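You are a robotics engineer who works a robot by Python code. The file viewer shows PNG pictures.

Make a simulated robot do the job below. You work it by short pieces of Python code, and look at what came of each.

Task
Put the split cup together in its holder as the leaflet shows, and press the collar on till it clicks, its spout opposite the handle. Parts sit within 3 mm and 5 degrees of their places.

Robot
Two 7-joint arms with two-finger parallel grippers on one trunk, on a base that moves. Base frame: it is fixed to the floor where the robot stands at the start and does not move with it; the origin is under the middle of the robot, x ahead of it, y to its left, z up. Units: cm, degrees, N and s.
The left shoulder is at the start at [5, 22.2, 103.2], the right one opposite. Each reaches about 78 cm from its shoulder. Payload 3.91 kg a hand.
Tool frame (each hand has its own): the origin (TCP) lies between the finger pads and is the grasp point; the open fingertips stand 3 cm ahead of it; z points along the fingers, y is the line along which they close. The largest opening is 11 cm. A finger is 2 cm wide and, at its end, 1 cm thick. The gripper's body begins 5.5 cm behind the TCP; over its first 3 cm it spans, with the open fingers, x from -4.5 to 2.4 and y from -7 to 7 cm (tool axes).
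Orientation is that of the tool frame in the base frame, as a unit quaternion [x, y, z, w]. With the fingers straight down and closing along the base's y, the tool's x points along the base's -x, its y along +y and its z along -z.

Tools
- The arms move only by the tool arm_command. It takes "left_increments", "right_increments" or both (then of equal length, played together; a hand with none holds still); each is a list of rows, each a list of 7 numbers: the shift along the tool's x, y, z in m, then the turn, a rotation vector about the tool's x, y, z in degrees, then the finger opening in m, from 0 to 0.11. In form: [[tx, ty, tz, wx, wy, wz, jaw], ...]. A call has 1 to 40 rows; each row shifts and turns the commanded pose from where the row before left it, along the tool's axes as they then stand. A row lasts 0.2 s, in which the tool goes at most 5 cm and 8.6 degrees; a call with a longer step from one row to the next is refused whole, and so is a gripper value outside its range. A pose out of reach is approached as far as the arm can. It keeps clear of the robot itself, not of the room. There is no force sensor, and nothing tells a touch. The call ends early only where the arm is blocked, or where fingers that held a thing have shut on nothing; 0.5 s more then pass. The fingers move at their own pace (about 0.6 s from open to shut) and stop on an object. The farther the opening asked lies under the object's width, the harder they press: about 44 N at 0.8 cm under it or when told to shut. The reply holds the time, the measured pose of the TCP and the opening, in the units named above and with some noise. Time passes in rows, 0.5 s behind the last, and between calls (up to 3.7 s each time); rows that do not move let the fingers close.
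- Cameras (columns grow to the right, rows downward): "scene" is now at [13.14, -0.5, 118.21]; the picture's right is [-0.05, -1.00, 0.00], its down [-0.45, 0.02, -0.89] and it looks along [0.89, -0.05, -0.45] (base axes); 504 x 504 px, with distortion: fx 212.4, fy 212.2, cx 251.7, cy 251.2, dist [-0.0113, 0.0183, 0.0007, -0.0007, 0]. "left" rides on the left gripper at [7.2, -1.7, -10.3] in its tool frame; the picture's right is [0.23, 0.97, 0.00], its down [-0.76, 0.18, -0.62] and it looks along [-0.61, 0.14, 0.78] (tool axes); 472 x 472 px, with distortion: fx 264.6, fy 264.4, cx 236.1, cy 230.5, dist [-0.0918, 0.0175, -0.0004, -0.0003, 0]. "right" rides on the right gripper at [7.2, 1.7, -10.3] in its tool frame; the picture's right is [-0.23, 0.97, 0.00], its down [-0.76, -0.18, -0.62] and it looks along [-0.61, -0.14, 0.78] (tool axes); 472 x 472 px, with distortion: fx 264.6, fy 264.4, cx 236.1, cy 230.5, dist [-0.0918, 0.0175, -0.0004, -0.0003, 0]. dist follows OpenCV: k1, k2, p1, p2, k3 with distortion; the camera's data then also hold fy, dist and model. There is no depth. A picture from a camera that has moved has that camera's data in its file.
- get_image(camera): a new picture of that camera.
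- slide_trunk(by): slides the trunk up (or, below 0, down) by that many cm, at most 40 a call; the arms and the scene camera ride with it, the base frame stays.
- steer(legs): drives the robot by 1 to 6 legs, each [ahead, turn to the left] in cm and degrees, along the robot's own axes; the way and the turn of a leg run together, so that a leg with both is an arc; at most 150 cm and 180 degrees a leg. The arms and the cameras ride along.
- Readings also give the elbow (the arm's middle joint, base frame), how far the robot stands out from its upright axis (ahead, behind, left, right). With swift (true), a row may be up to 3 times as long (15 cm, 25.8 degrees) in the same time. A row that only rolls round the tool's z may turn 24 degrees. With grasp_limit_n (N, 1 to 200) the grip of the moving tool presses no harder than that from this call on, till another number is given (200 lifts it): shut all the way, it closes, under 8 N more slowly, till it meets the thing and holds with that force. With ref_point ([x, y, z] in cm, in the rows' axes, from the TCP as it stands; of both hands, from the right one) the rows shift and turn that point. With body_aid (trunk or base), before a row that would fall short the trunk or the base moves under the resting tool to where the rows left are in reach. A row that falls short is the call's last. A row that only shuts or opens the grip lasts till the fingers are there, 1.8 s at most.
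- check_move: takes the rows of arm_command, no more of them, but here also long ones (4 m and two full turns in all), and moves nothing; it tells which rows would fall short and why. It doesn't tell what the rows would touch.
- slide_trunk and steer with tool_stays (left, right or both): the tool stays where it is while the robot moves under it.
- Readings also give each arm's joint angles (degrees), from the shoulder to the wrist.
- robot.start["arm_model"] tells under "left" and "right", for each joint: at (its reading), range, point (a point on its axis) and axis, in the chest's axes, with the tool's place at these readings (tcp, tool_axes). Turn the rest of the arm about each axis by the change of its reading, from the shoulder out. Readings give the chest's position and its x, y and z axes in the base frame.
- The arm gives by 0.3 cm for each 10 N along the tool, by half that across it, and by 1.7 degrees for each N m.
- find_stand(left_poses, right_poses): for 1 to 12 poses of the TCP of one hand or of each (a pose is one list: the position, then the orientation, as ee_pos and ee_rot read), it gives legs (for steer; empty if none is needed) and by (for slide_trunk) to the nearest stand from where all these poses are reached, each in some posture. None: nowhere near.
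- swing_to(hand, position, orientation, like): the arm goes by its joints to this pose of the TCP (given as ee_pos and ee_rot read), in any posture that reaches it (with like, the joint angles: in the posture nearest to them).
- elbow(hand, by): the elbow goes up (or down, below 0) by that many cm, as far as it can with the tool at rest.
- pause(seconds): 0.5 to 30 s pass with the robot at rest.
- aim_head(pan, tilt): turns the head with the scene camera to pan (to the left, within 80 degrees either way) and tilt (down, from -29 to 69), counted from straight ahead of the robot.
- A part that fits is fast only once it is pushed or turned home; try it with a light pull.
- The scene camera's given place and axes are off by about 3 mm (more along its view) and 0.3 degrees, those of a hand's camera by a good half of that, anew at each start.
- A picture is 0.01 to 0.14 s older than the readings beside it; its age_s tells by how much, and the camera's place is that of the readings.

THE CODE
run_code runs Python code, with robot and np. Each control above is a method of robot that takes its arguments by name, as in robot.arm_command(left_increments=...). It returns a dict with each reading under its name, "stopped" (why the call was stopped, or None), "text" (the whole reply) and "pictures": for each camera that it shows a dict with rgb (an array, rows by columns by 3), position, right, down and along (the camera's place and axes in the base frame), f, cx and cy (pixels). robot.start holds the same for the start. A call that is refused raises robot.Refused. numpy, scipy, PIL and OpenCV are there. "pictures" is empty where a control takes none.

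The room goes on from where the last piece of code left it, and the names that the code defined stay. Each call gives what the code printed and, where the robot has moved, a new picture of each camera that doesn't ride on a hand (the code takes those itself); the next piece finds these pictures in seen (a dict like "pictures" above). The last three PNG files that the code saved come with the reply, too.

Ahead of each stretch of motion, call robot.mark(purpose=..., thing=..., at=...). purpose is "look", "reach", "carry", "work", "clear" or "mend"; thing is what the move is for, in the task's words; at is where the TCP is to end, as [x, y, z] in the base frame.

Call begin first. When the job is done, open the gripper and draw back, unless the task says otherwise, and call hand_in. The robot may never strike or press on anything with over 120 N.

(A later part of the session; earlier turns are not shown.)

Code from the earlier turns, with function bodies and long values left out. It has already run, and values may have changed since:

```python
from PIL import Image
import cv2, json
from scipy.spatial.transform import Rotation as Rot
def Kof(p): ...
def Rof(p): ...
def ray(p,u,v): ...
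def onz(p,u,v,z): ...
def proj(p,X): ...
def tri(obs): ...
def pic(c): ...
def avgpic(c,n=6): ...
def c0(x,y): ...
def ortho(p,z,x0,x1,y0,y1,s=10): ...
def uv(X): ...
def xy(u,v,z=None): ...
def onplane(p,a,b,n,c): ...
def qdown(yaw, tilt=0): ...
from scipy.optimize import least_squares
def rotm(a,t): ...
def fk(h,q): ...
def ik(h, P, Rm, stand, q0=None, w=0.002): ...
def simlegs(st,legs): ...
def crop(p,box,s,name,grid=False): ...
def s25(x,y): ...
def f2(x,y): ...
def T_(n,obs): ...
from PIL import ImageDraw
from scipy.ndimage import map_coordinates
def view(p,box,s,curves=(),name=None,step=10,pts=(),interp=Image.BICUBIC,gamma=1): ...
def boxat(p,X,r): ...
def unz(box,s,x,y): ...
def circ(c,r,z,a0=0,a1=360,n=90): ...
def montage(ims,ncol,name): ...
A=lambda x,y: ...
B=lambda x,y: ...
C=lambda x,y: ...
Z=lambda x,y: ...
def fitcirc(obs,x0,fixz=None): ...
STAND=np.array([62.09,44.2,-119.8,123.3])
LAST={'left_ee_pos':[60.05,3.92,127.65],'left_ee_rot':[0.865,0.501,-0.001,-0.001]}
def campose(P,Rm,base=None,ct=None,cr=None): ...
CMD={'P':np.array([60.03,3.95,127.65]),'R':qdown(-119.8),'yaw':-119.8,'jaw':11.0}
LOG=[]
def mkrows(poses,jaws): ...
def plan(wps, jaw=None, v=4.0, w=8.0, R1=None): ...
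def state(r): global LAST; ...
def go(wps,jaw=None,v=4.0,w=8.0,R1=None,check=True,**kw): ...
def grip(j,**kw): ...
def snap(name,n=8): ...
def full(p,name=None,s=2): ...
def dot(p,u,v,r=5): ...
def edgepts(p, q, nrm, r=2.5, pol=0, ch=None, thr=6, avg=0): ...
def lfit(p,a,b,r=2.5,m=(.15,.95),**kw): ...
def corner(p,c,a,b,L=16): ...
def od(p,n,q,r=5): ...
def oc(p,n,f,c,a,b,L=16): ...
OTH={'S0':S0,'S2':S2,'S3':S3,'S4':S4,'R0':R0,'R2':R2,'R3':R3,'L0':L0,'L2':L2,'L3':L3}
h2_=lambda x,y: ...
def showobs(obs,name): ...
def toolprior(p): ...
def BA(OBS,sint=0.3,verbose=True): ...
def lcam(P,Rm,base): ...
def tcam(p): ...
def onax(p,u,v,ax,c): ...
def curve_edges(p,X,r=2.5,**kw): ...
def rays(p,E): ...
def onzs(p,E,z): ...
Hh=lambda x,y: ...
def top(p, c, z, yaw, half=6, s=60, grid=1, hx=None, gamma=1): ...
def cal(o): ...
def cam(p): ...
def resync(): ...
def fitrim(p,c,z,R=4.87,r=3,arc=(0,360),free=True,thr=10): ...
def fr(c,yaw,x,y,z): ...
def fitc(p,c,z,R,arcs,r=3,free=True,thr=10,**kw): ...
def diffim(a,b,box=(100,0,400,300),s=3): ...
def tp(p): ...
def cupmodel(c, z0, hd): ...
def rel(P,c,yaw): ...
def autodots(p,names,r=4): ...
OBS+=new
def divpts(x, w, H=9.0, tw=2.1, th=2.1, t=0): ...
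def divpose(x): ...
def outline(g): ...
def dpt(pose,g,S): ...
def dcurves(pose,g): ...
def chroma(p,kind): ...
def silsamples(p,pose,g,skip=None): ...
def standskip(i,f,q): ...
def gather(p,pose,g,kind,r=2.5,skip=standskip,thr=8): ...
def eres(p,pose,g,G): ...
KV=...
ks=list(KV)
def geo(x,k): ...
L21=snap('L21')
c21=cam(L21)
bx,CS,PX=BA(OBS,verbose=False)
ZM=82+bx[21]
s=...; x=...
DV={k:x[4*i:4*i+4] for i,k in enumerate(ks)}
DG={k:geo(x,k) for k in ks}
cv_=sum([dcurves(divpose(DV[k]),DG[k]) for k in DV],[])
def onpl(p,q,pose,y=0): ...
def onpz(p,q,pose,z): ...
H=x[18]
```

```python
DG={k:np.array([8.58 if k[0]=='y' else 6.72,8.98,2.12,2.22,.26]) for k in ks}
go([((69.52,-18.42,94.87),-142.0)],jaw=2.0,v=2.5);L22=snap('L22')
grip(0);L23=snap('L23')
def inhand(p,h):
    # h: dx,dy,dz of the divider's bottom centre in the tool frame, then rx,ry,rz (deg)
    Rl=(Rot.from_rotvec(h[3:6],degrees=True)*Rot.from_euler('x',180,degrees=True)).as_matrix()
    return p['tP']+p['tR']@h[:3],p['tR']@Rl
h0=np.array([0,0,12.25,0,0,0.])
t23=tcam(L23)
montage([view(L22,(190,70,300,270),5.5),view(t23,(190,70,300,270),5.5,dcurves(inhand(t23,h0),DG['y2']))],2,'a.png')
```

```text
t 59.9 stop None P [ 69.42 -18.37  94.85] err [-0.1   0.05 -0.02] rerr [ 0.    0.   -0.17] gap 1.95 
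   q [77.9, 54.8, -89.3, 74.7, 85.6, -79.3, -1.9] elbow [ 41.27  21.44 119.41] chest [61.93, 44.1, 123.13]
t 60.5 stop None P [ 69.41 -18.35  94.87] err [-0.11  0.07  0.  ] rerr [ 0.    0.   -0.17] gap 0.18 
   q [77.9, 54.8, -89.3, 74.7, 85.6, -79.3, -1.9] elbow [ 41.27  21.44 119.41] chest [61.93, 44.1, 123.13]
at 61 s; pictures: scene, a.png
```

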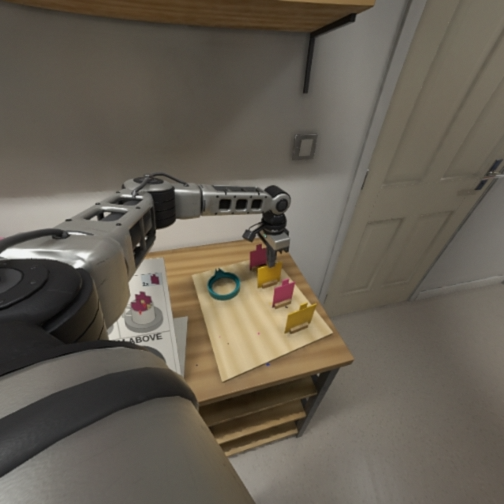

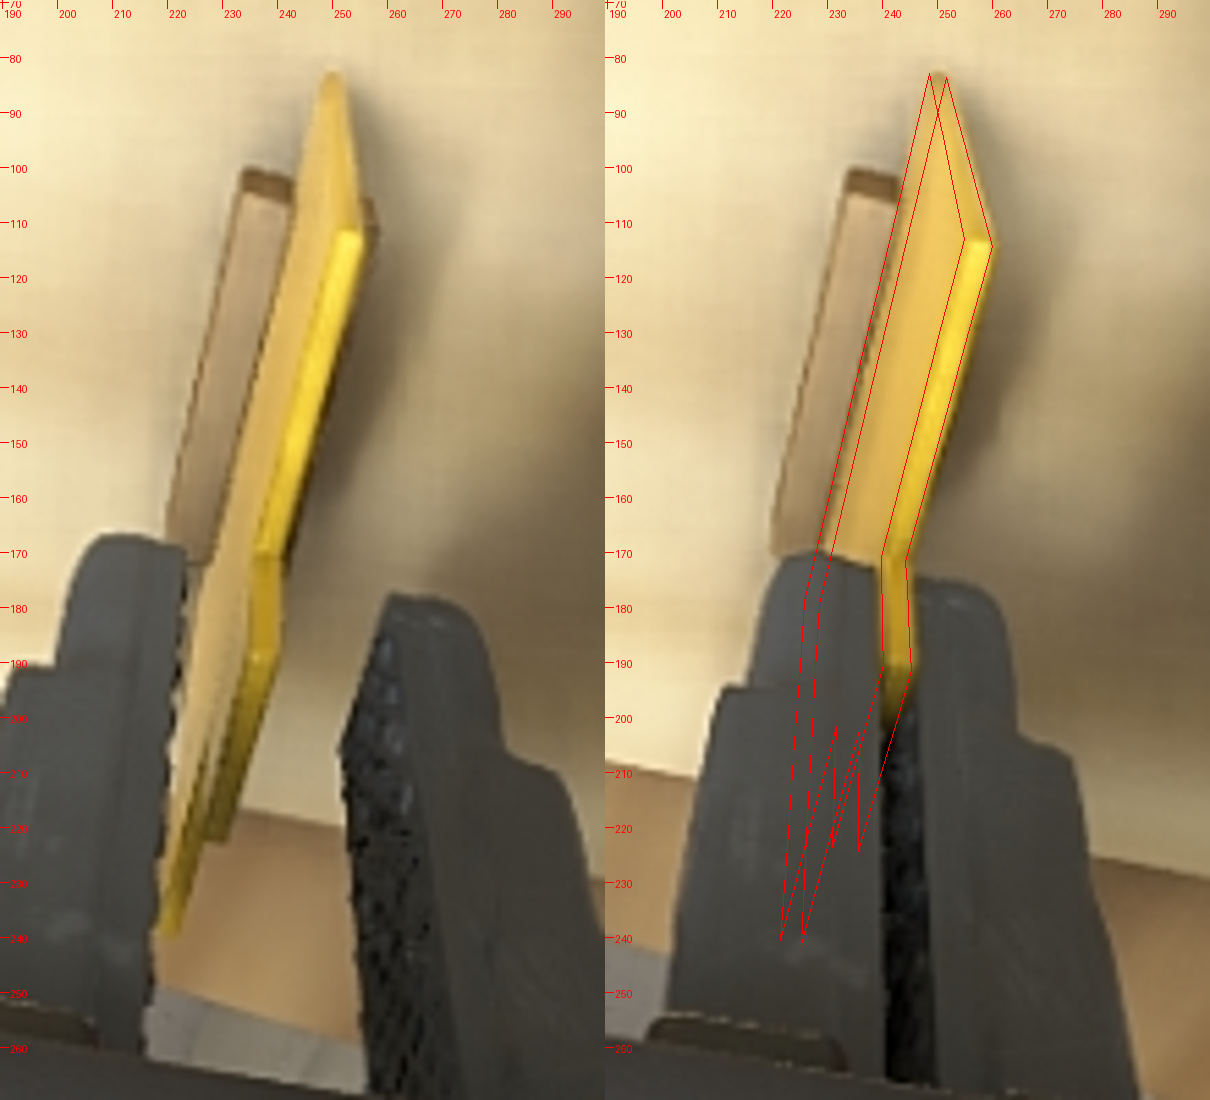

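```python
RIBS=[(y*s,x0,x1) for s in(-1,1) for y,x0,x1 in[(.575,3.85,4.25),(1.2,3.85,4.15),(2.35,3.0,3.55),(2.975,2.95,3.2)]]
def ribfit(p,c,z,yaw,excl=lambda x,y:False,verbose=True):
    g=p['rgb'][...,2].astype(float);out=[]
    for sx in(-1,1):
        for y,x0,x1 in RIBS:
            if excl(sx,y): continue
            t=np.arange(-.3,.301,.01);X=np.array([fr(c,yaw,sx*x,y+tt,z) for x in np.linspace(x0,x1,7) for tt in t]);q=proj(p,X)
            v=map_coordinates(g,[q[:,1],q[:,0]],order=3).reshape(7,-1).mean(0);i=v.argmax()
            if i<5 or i>len(t)-6: continue
            l,r=v[:i].min(),v[i:].min()
            if v[i]-max(l,r)<20: continue
            a=i
            while v[a]>(v[i]+l)/2: a-=1
            b=i
            while v[b]>(v[i]+r)/2: b+=1
            out.append([sx*(x0+x1)/2,y,(t[a]+t[b])/2,t[b]-t[a]])
    o=np.array(out);s=least_squares(lambda k:o[:,2]-k[0]-k[1]*o[:,0]-k[2]*o[:,1],[0,0,0],loss='cauchy',f_scale=.02)
    if verbose: print('ribs',len(o),'dy %.3f dyaw %.2f scale %.4f res %.3f width %.3f'%(s.x[0],np.degrees(s.x[1]),s.x[2],np.median(abs(s.fun)),np.median(o[:,3])))
    return s.x[0],np.degrees(s.x[1]),s.x[2]
def fitcup(p,c,z,yaw,excl=lambda x,y:False,arcs=[(0,360)]):
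    x=fitc(p,c,z,4.89,[(yaw+a,yaw+b) for a,b in arcs],r=3.5,pol=-1,ch=[0,0,1]);k=4.89/x[2];o=p['position'];C=o+(np.r_[x[:2],z]-o)*k
    dy,da,sc=ribfit(p,C,C[2],yaw,excl);C=fr(C,yaw,0,dy,C[2]);print('cup',np.round(C,3).tolist(),round(yaw+da,2));return C,yaw+da
for v,c,yw in [('L8',PX['cupA'],34.7),('L13',PX['cupB'],-2.6),('L12',PX['cupB'],-2.6)]: fitcup(CS[v],c,c[2],yw);print('   vs',c)
CUP,CY=fitcup(CS['L20'],[120.05,.07],92.45,-138.2)
robot.mark(purpose='carry',thing='the first yellow divider into its slot',at=[float(a) for a in fr(CUP,CY,0,.888,95.6)])
tgt=fr(CUP,CY,0,.888,CUP[2]+12.25+.6)-[.02,.1,0]
P0=CMD['P'].copy()
go([(P0+[0,0,3.5],-142),(xy(24,29,104),-141.5),(xy(45,34,107),-140),(tgt+[-1.5,-.6,1.2],CY),(tgt,CY)],v=4);L24=snap('L24')
c24=cam(L24)
view(c24,(175,60,305,200),9,dcurves(inhand(c24,h0),DG['y2']),name='a.png')
top(c24,CUP,CUP[2],CY,5.5,100).save('b.png')
```

```text
circle [74.397, 2.158, 4.888] 178 0.007
ribs 16 dy -0.012 dyaw 0.07 scale 0.0003 res 0.008 width 0.200
cup [74.405, 2.15, 92.162] 34.77
   vs [74.4   2.16 92.17]
circle [106.369, -6.067, 4.903] 179 0.007
ribs 16 dy -0.005 dyaw 0.06 scale -0.0005 res 0.005 width 0.220
cup [106.349, -6.076, 91.279] -2.54
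   vs [106.37  -6.08  91.22]
circle [106.371, -6.072, 4.908] 180 0.007
ribs 16 dy 0.041 dyaw -0.03 scale 0.0018 res 0.003 width 0.230
cup [106.355, -6.012, 91.308] -2.63
   vs [106.37  -6.08  91.22]
circle [120.105, 0.048, 4.901] 178 0.007
ribs 16 dy -0.023 dyaw 0.06 scale -0.0002 res 0.008 width 0.220
cup [120.1, 0.08, 92.501] -138.14
t 64.4 stop None P [120.75  -0.6  105.43] err [0.08 0.08 0.08] rerr [ 0.15 -0.07  0.17] gap 0.18 
   q [90.3, 117.1, -88.1, 66.2, 89.0, -92.1, -69.6] elbow [ 68.84   9.26 123.28] chest [62.1, 44.05, 123.31]
at 64 s; pictures: scene, a.png, b.png
```

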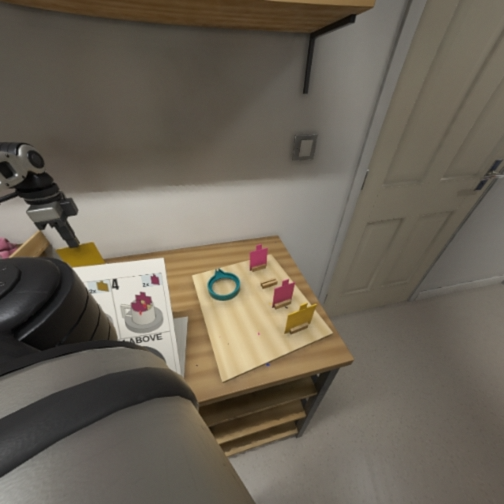

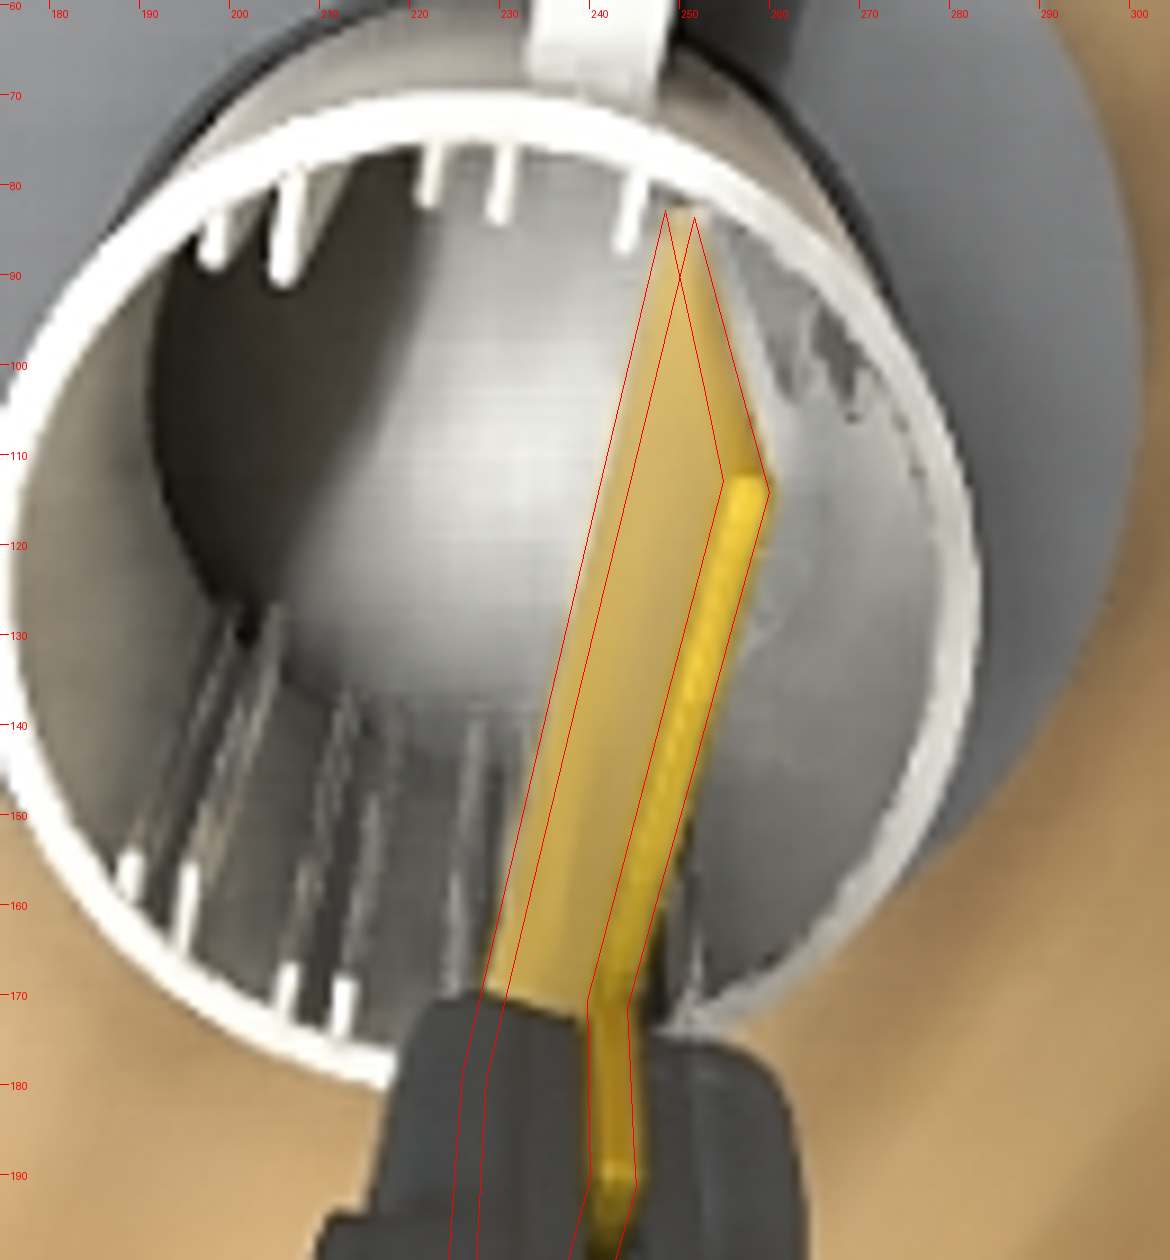

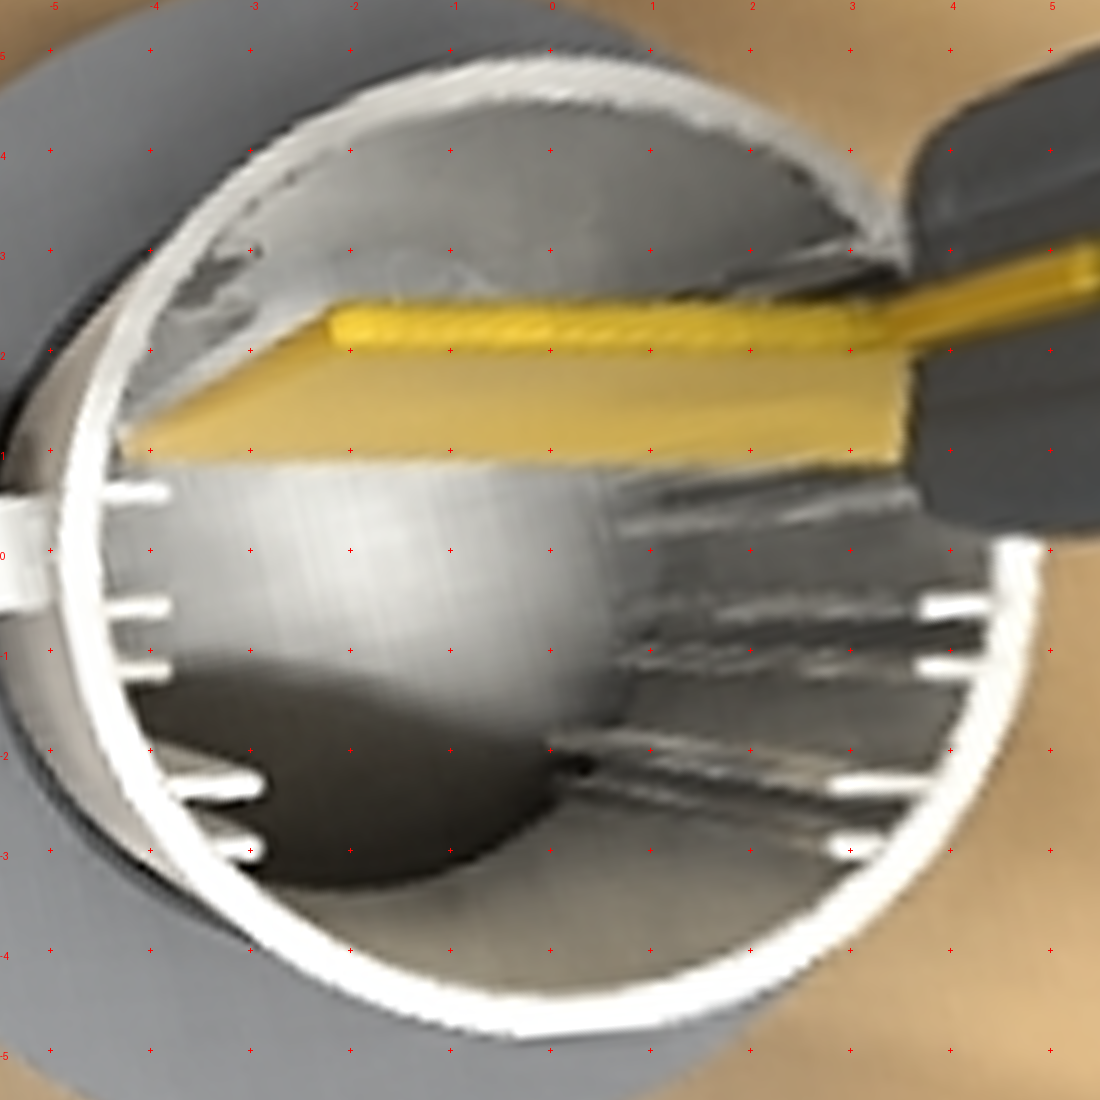

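```python
def prof(p,X,kind):
    a=p['rgb'].astype(float);c=(a[...,0]-a[...,2]) if kind[0]=='y' else (a[...,0]-a[...,1]);q=proj(p,X);return map_coordinates(c,[q[:,1],q[:,0]],order=1)
def cross(t,v):
    lo,hi=np.median(v[:6]),np.median(v[-8:]);m=(lo+hi)/2;i=np.argmax(v>m)
    return np.nan if hi-lo<20 or i==0 else t[i-1]+(t[i]-t[i-1])*(m-v[i-1])/(v[i]-v[i-1])
def measure_div(p,kind,dz):
    # in tool frame: near face's bottom edge, near ends of bottom and top edges
    t=tcam(p);g=DG[kind];xs=np.linspace(-g[0]/2+1.2,g[0]/2-.6,25);ys=np.arange(-.5,.2,.01)
    e=np.array([cross(ys,prof(t,[[x,y,dz] for y in ys],kind)) for x in xs]);k=~np.isnan(e);b,a=np.polyfit(xs[k],e[k],1);a+=g[4]/2
    ts=np.arange(-.45,.45,.01);yn=a+b*g[0]/2
    xb=g[0]/2-cross(ts,prof(t,[[g[0]/2-s,yn,dz] for s in ts],kind))
    ys=np.arange(.45,-.02,-.01);xs=np.linspace(1.4,g[0]/2-.4,12);et=np.array([cross(ys,prof(t,[[x,y,dz-g[1]] for y in ys],kind)) for x in xs])
    q=proj(t,[[g[0]/2-s,np.nanmean(et)-g[4]/2,dz-g[1]] for s in ts]);v=map_coordinates(p['rgb'].astype(float).sum(2),[q[:,1],q[:,0]],order=1);xt=g[0]/2-ts[5:-5][np.argmax(v[10:]-v[:-10])]
    print('in hand: bottom y %.3f yaw %.2f near-bottom dx %.3f | top y %.3f near-top dx %.3f'%(a,np.degrees(b),xb-g[0]/2,np.nanmean(et)-g[4]/2,xt-g[0]/2))
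    return np.array([xb-g[0]/2,a,dz,0,0,np.degrees(b)])
def offs(c,h,C,cy,sy):
    po=inhand(c,h);d=rel(po[0],C,cy)-[0,sy];ax=-po[1][:,0];da=(np.degrees(np.arctan2(ax[1],ax[0]))-cy+180)%360-180
    print('offset along %.3f across %.3f yaw %.2f height %.2f'%(*d,da,po[0][2]-C[2]));return d,da
h=measure_div(L24,'y2',12.25)
C,cy=fitcup(c24,CUP,CUP[2],CY,excl=lambda sx,y:y>1 or(y>0 and sx>0),arcs=[(50,165),(195,355)])
d,da=offs(c24,h,C,cy,.888)
# widths from the open-finger picture
t22=tcam(L22)
for q,z in [((332,72),12.25),((349,231),3.27),((166,935),3.27),((264,655),1.05),((215,843),1.05)]: print(onax(t22,*unz((190,70),5.5,*q),2,z))
```

```text
in hand: bottom y 0.012 yaw 0.20 near-bottom dx 0.002 | top y 0.027 near-top dx 0.040
circle [120.122, 0.053, 4.898] 133 0.008
ribs 9 dy -0.023 dyaw 0.13 scale -0.0008 res 0.007 width 0.220
cup [120.115, 0.08, 92.54] -138.01
offset along -0.020 across 0.069 yaw -0.46 height 0.52
[ 4.33 -0.03 12.25]
[ 4.34 -0.24  3.27]
[-4.23 -0.26  3.27]
[ 1.13 -0.28  1.05]
[-1.04 -0.27  1.05]
at 64 s; pictures: none, as the robot has not moved
```

```python
def corr(d,da,dz):
    return (fr(CMD['P'],CY,-d[0],-d[1],CMD['P'][2]+dz),CMD['yaw']-da)
h[0]=.035;d,da=offs(c24,h,C,cy,.888)
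go([corr(d,da,-.35)]);L25=snap('L25');c=cam(L25)
C,cy=fitcup(c,CUP,CUP[2],CY,excl=lambda sx,y:y>1 or(y>0 and sx>0),arcs=[(50,165),(195,355)])
d,da=offs(c,h,C,cy,.888)
top(c,C,C[2],cy,5.5,100).save('b.png')
```

```text
offset along -0.053 across 0.069 yaw -0.46 height 0.52
t 64.8 stop None P [120.56  -0.65 105.04] err [-0.03  0.02  0.04] rerr [ 0.    0.   -0.02] gap 0.18 
   q [90.5, 117.4, -88.8, 66.8, 89.2, -91.5, -68.6] elbow [ 69.12   9.16 123.21] chest [62.11, 44.05, 123.31]
circle [120.084, -0.045, 4.898] 135 0.009
ribs 9 dy -0.030 dyaw 0.22 scale -0.0021 res 0.011 width 0.220
cup [120.072, -0.014, 92.536] -137.92
offset along -0.045 across -0.066 yaw 0.07 height 0.21
at 65 s; pictures: scene, b.png
```

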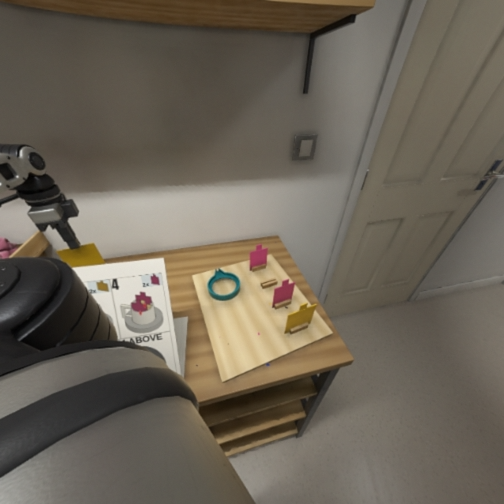

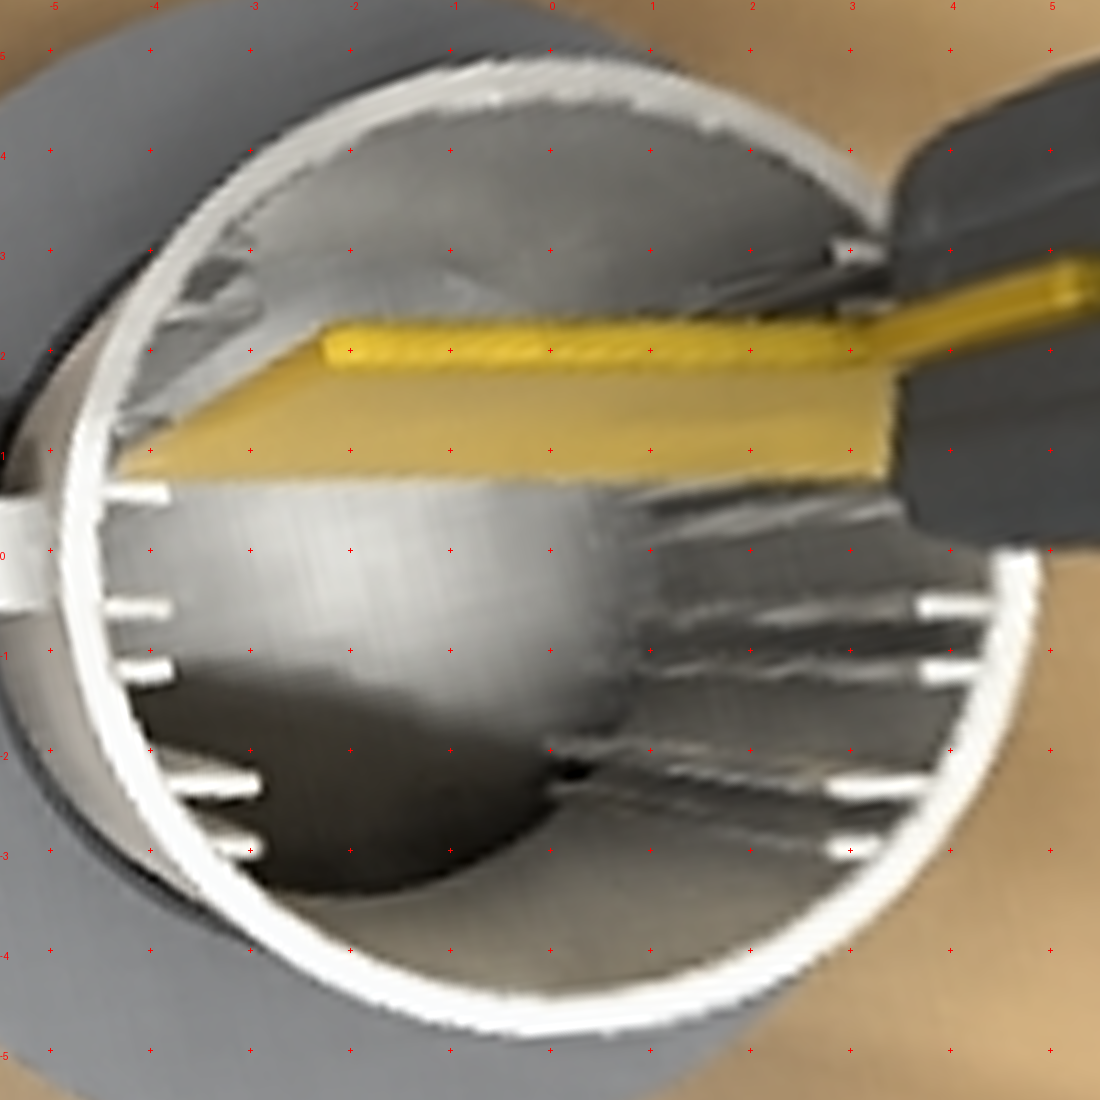

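```python
def steps(wps,jaw=None,**kw):
    e=qdown(CMD['yaw']).inv()*CMD['R'];poses=[(np.array(p,float),qdown(y)*e) for p,y in wps];j=CMD['jaw'] if jaw is None else jaw
    r=robot.arm_command(left_increments=mkrows(poses,[j]*len(poses)),**kw);CMD.update(P=poses[-1][0].copy(),R=poses[-1][1],yaw=wps[-1][1],jaw=j);state(r)
    if r['stopped']: print(r['text']);raise RuntimeError('stopped')
steps([corr(d*.85,0,-.05),corr(d*.85,0,-.3),corr(d*.85,0,-.65)]);L26=snap('L26');c=cam(L26)
C,cy=fitcup(c,CUP,CUP[2],CY,excl=lambda sx,y:y>1 or(y>0 and sx>0),arcs=[(50,165),(195,355)])
measure_div(L26,'y2',12.25);d,da=offs(c,h,C,cy,.888)
top(c,C,C[2],cy,5.5,100).save('b.png')
```

```text
t 65.8 stop None P [120.69  -0.6  104.27] err [ 0.09  0.13 -0.08] rerr [ 0.    0.   -0.13] gap 0.18 
   q [90.8, 117.1, -90.1, 66.4, 89.5, -90.5, -68.6] elbow [ 68.87   8.99 123.05] chest [62.11, 44.05, 123.31]
circle [120.126, 0.083, 4.889] 135 0.007
ribs 9 dy -0.037 dyaw 0.02 scale -0.0050 res 0.006 width 0.220
cup [120.1, 0.109, 92.495] -138.12
in hand: bottom y 0.014 yaw 0.21 near-bottom dx 0.012 | top y 0.028 near-top dx 0.040
offset along 0.005 across 0.062 yaw 0.33 height -0.42
at 66 s; pictures: scene, b.png
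```

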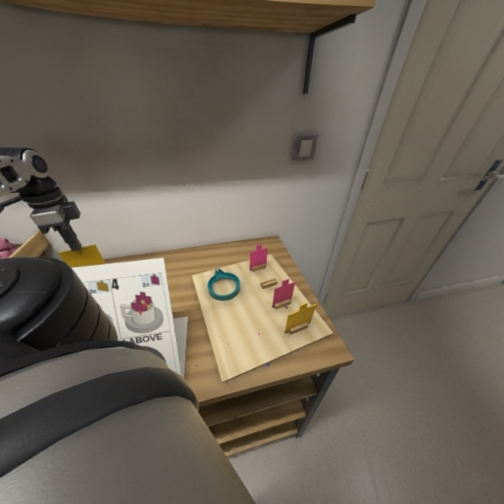

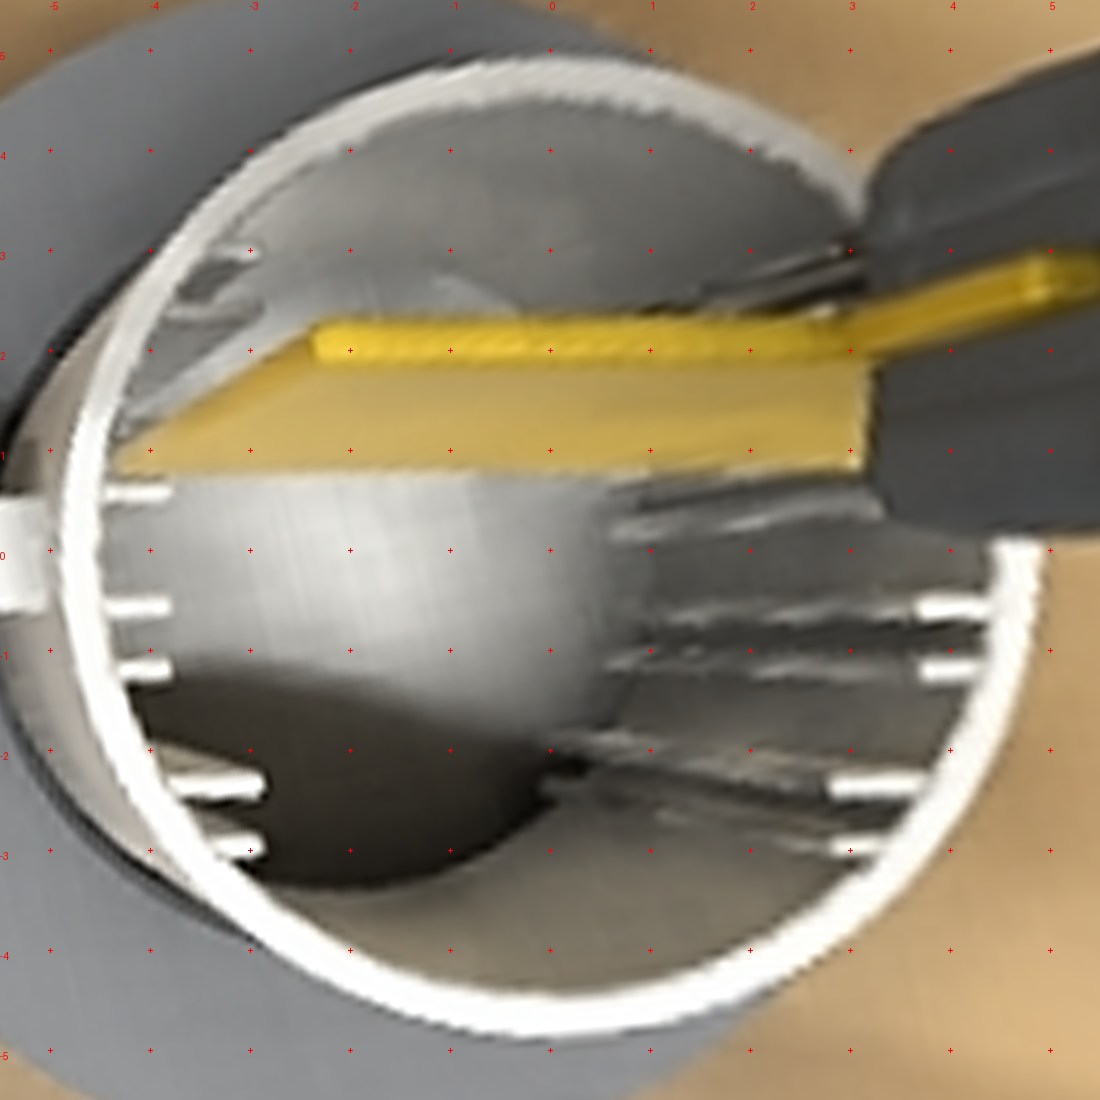

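```python
go([corr([0,.04],.2,-1),corr([0,.04],.2,95.52-CMD['P'][2])],v=1.3);L27=snap('L27');c=cam(L27)
montage([view(c,(140,50,340,260),3.3,dcurves(inhand(c,h),DG['y2'])+[(circ(CUP,4.89,CUP[2]),1)]),diffim(L26,L27,(140,50,340,260),3.3)],2,'a.png')
C,cy=fitcup(c,CUP,CUP[2],CY,excl=lambda sx,y:y>1 or(y>-2 and sx>0),arcs=[(60,165),(195,330)]);d,da=offs(c,h,C,cy,.888)
```

```text
t 67.8 stop None P [120.72  -0.58  95.49] err [ 0.15  0.12 -0.03] rerr [ 0.    0.   -0.33] gap 0.18 
   q [96.2, 115.2, -110.2, 63.5, 94.3, -75.9, -69.6] elbow [ 68.21   9.99 121.77] chest [62.09, 44.06, 123.32]
circle [120.172, 0.09, 4.864] 113 0.005
ribs 7 dy -0.019 dyaw 0.41 scale -0.0007 res 0.009 width 0.210
cup [120.133, 0.074, 92.429] -137.73
offset along 0.060 across 0.013 yaw -0.12 height -9.15
at 68 s; pictures: scene, a.png
```

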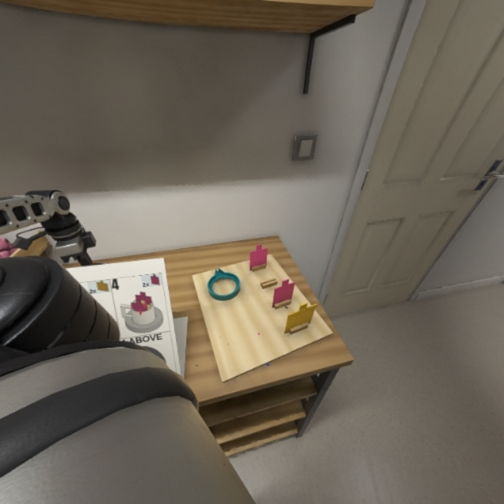

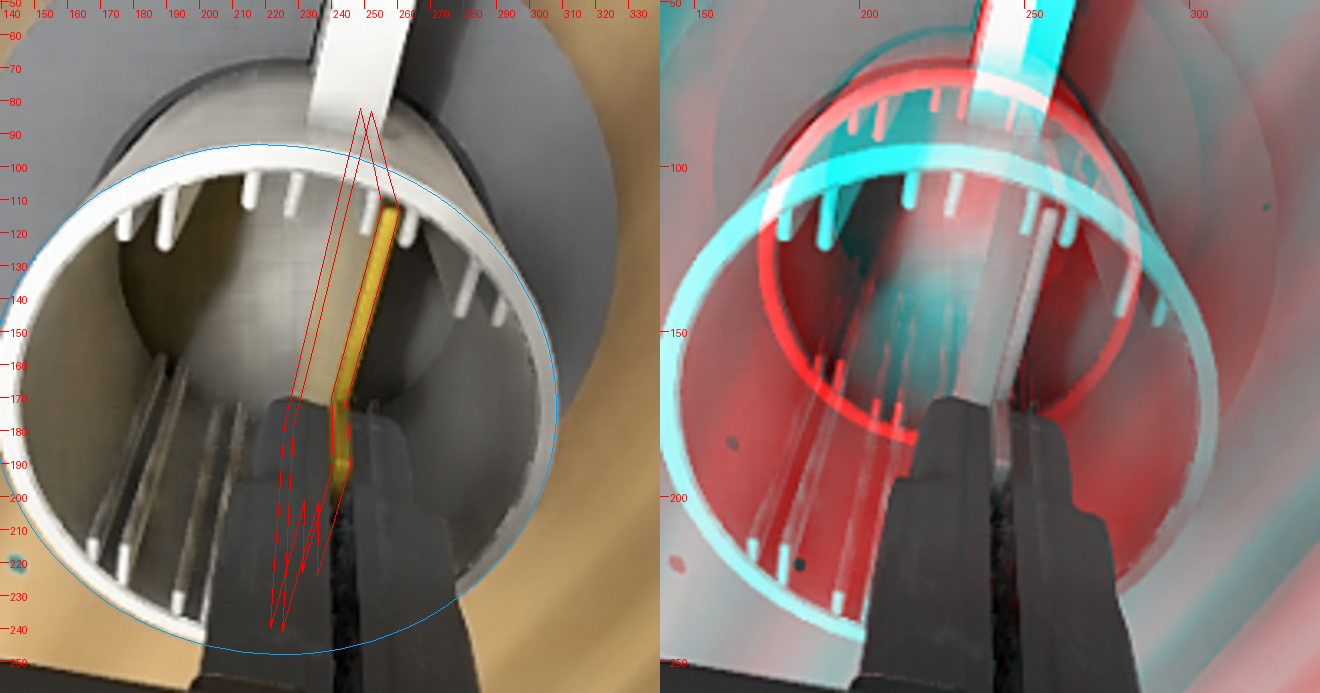

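```python
view(L24,(195,160,295,275),10,name='a.png')
t=tcam(L24)
# front view on the plane x=1 (tool frame)
Y,Zz=np.meshgrid(np.arange(-3,3,.005),np.arange(-2,4,.005));q=proj(t,np.c_[np.full(Y.size,1.0),Y.ravel(),Zz.ravel()]).astype(np.float32)
im=Image.fromarray(cv2.remap(L23['rgb'],q[:,0].reshape(Y.shape),q[:,1].reshape(Y.shape),cv2.INTER_CUBIC));dd=ImageDraw.Draw(im)
for y in np.arange(-3,3,.5):
    dd.text(((y+3)*200,0),'%g'%y,fill=(255,0,0))
    for z in np.arange(-2,4,.5): dd.ellipse([(y+3)*200-1,(z+2)*200-1,(y+3)*200+1,(z+2)*200+1],fill=(255,0,0));dd.text((0,(z+2)*200),'%g'%z,fill=(255,0,0))
im.save('b.png')
```

```text
at 68 s; pictures: a.png, b.png
```

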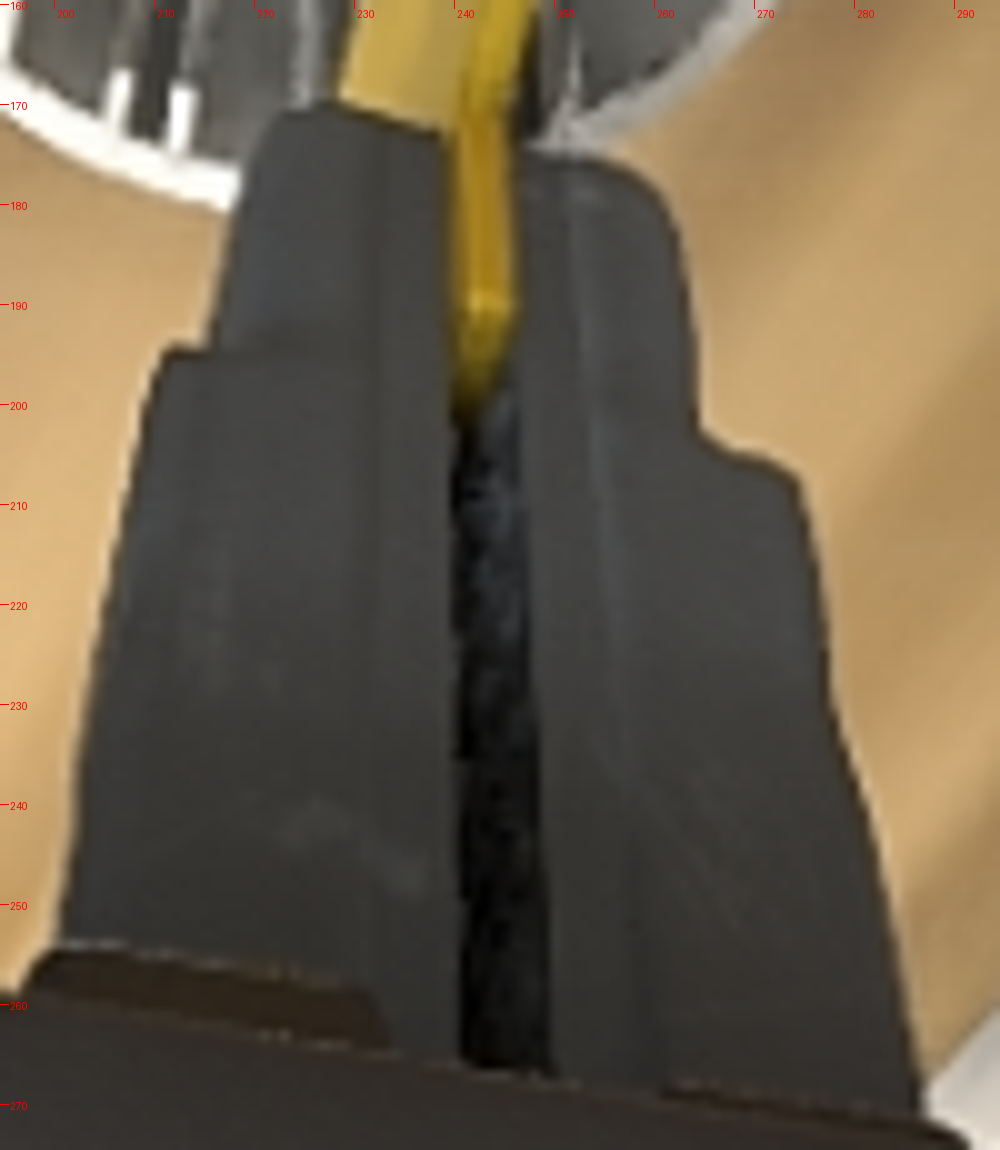

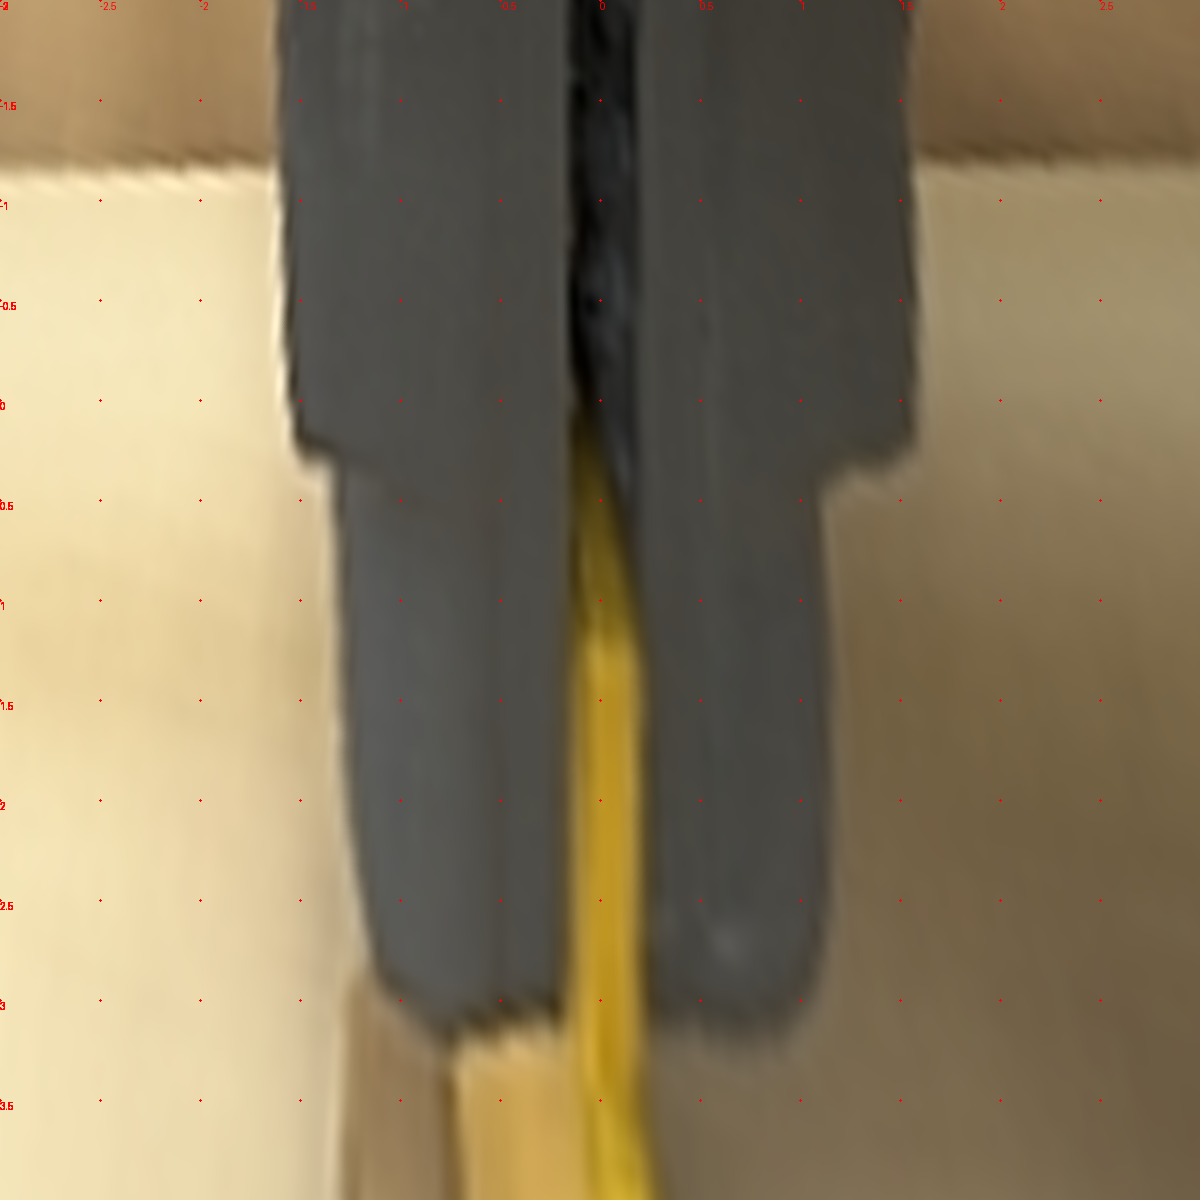

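```python
robot.mark(purpose='clear',thing='the first yellow divider',at=[120.6,-0.7,101])
grip(0.65);L28=snap('L28')
montage([view(L28,(200,90,300,220),6),diffim(L27,L28,(200,90,300,220),6)],2,'a.png')
assert LAST['left_finger_gap']>0.45
P0=CMD['P'].copy()
robot.mark(purpose='reach',thing='the second yellow divider',at=[58.5,-4.0,95.2])
wps=[(P0+[0,0,3.5],CMD['yaw']),(xy(60,36.5,102),-139),(xy(35,30,103),-141),(xy(16,14,102),-142),((58.47,-4.08,99.3),-142.1)]
poses,_,_=plan(wps,v=4.5);print(np.array([uv(p[0]) for p in poses]))
q=LAST['left_joint angles']
for p,R in poses[::3]+[poses[-1]]:
    q,e,pts=ik('left',p,R.as_matrix(),STAND,q);print(uv(pts[3]).round(),uv(pts[5]).round())
```

```text
t 68.3 stop None P [120.71  -0.59  95.48] err [ 0.14  0.11 -0.04] rerr [ 0.    0.   -0.33] gap 0.58 
   q [96.2, 115.2, -110.2, 63.6, 94.3, -75.9, -69.6] elbow [ 68.21   9.99 121.77] chest [62.1, 44.05, 123.31]
[[ 67.02  38.08  97.68]
 [ 64.88  37.61 100.82]
 [ 60.82  36.69 101.9 ]
 [ 56.63  35.77 102.27]
 [ 52.39  35.   102.53]
 [ 48.16  34.22 102.73]
 [ 43.95  33.29 102.87]
 [ 39.81  32.09 102.96]
 [ 35.83  30.44 103.  ]
 [ 32.18  28.17 102.98]
 [ 28.89  25.38 102.92]
 [ 25.81  22.37 102.79]
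 [ 22.77  19.32 102.61]
 [ 19.57  16.44 102.35]
 [ 16.03  14.02 102.  ]
 [ 12.54  12.15 100.4 ]
 [ 10.88  11.32  99.3 ]]
[ 69.  10. 122.] [ 67.  38. 117.]
[ 69.  10. 123.] [ 57.  36. 121.]
[ 65.  14. 123.] [ 44.  33. 122.]
[ 59.  18. 123.] [ 32.  28. 122.]
[ 52.  21. 123.] [ 23.  19. 122.]
[ 40.  22. 123.] [ 13.  12. 119.]
[ 38.  21. 122.] [ 11.  11. 118.]
at 68 s; pictures: scene, a.png
```

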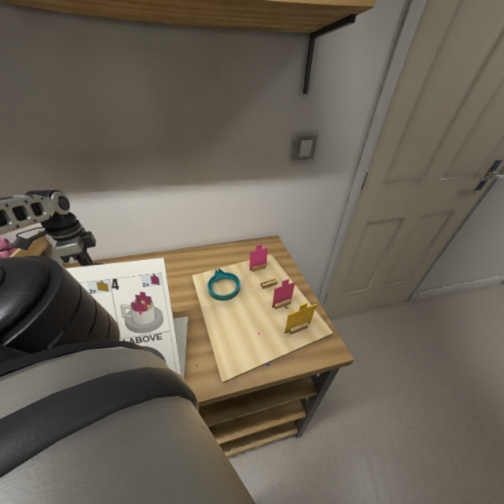

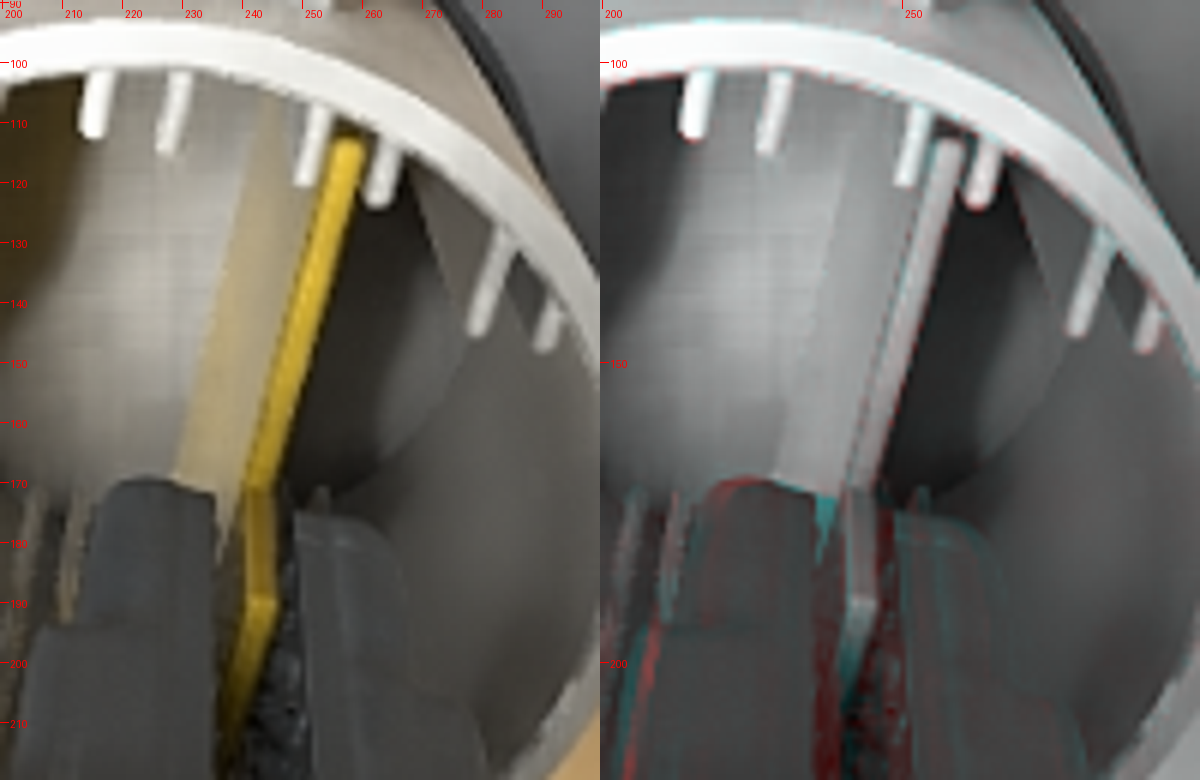

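```python
def go(wps,jaw=None,v=4.0,w=8.0,R1=None,check=True,jaw_from=0,**kw):
    poses,jaws,yaw=plan(wps,jaw,v,w,R1);jaws=[CMD['jaw'] if i<jaw_from else j for i,j in enumerate(jaws)];rows=mkrows(poses,jaws)
    if check:
        t=robot.check_move(left_increments=rows)['text']
        if 'every row is in reach' not in t: raise RuntimeError(t)
    r=robot.arm_command(left_increments=rows,**kw)
    CMD.update(P=poses[-1][0].copy(),R=poses[-1][1],yaw=yaw,jaw=jaws[-1]);state(r)
    if r['stopped']: print(r['text']);raise RuntimeError('stopped')
    return r
go([(P0+[0,0,4.5],CMD['yaw']),(xy(60,37,103),-139),(xy(33,33,104),-141),(xy(16,16,102.5),-142),((58.47,-4.08,99.3),-142.1)],jaw=2.5,jaw_from=3,v=4.5);L29=snap('L29');c=cam(L29)
montage([view(c,(190,60,300,240),6,dcurves(divpose(DV['y1']),DG['y1'])),view(c,(190,60,300,240),6)],2,'b.png');print(c['tP'])
```

```text
t 72.2 stop None P [58.46 -3.84 99.21] err [-0.01  0.24 -0.09] rerr [-0.22  0.29 -0.27] gap 2.5 
   q [86.5, 48.8, -95.0, 104.6, 85.9, -83.5, 34.1] elbow [ 37.66  21.11 121.96] chest [62.07, 44.16, 123.36]
[58.46 -3.95 99.23]
at 72 s; pictures: scene, b.png
```

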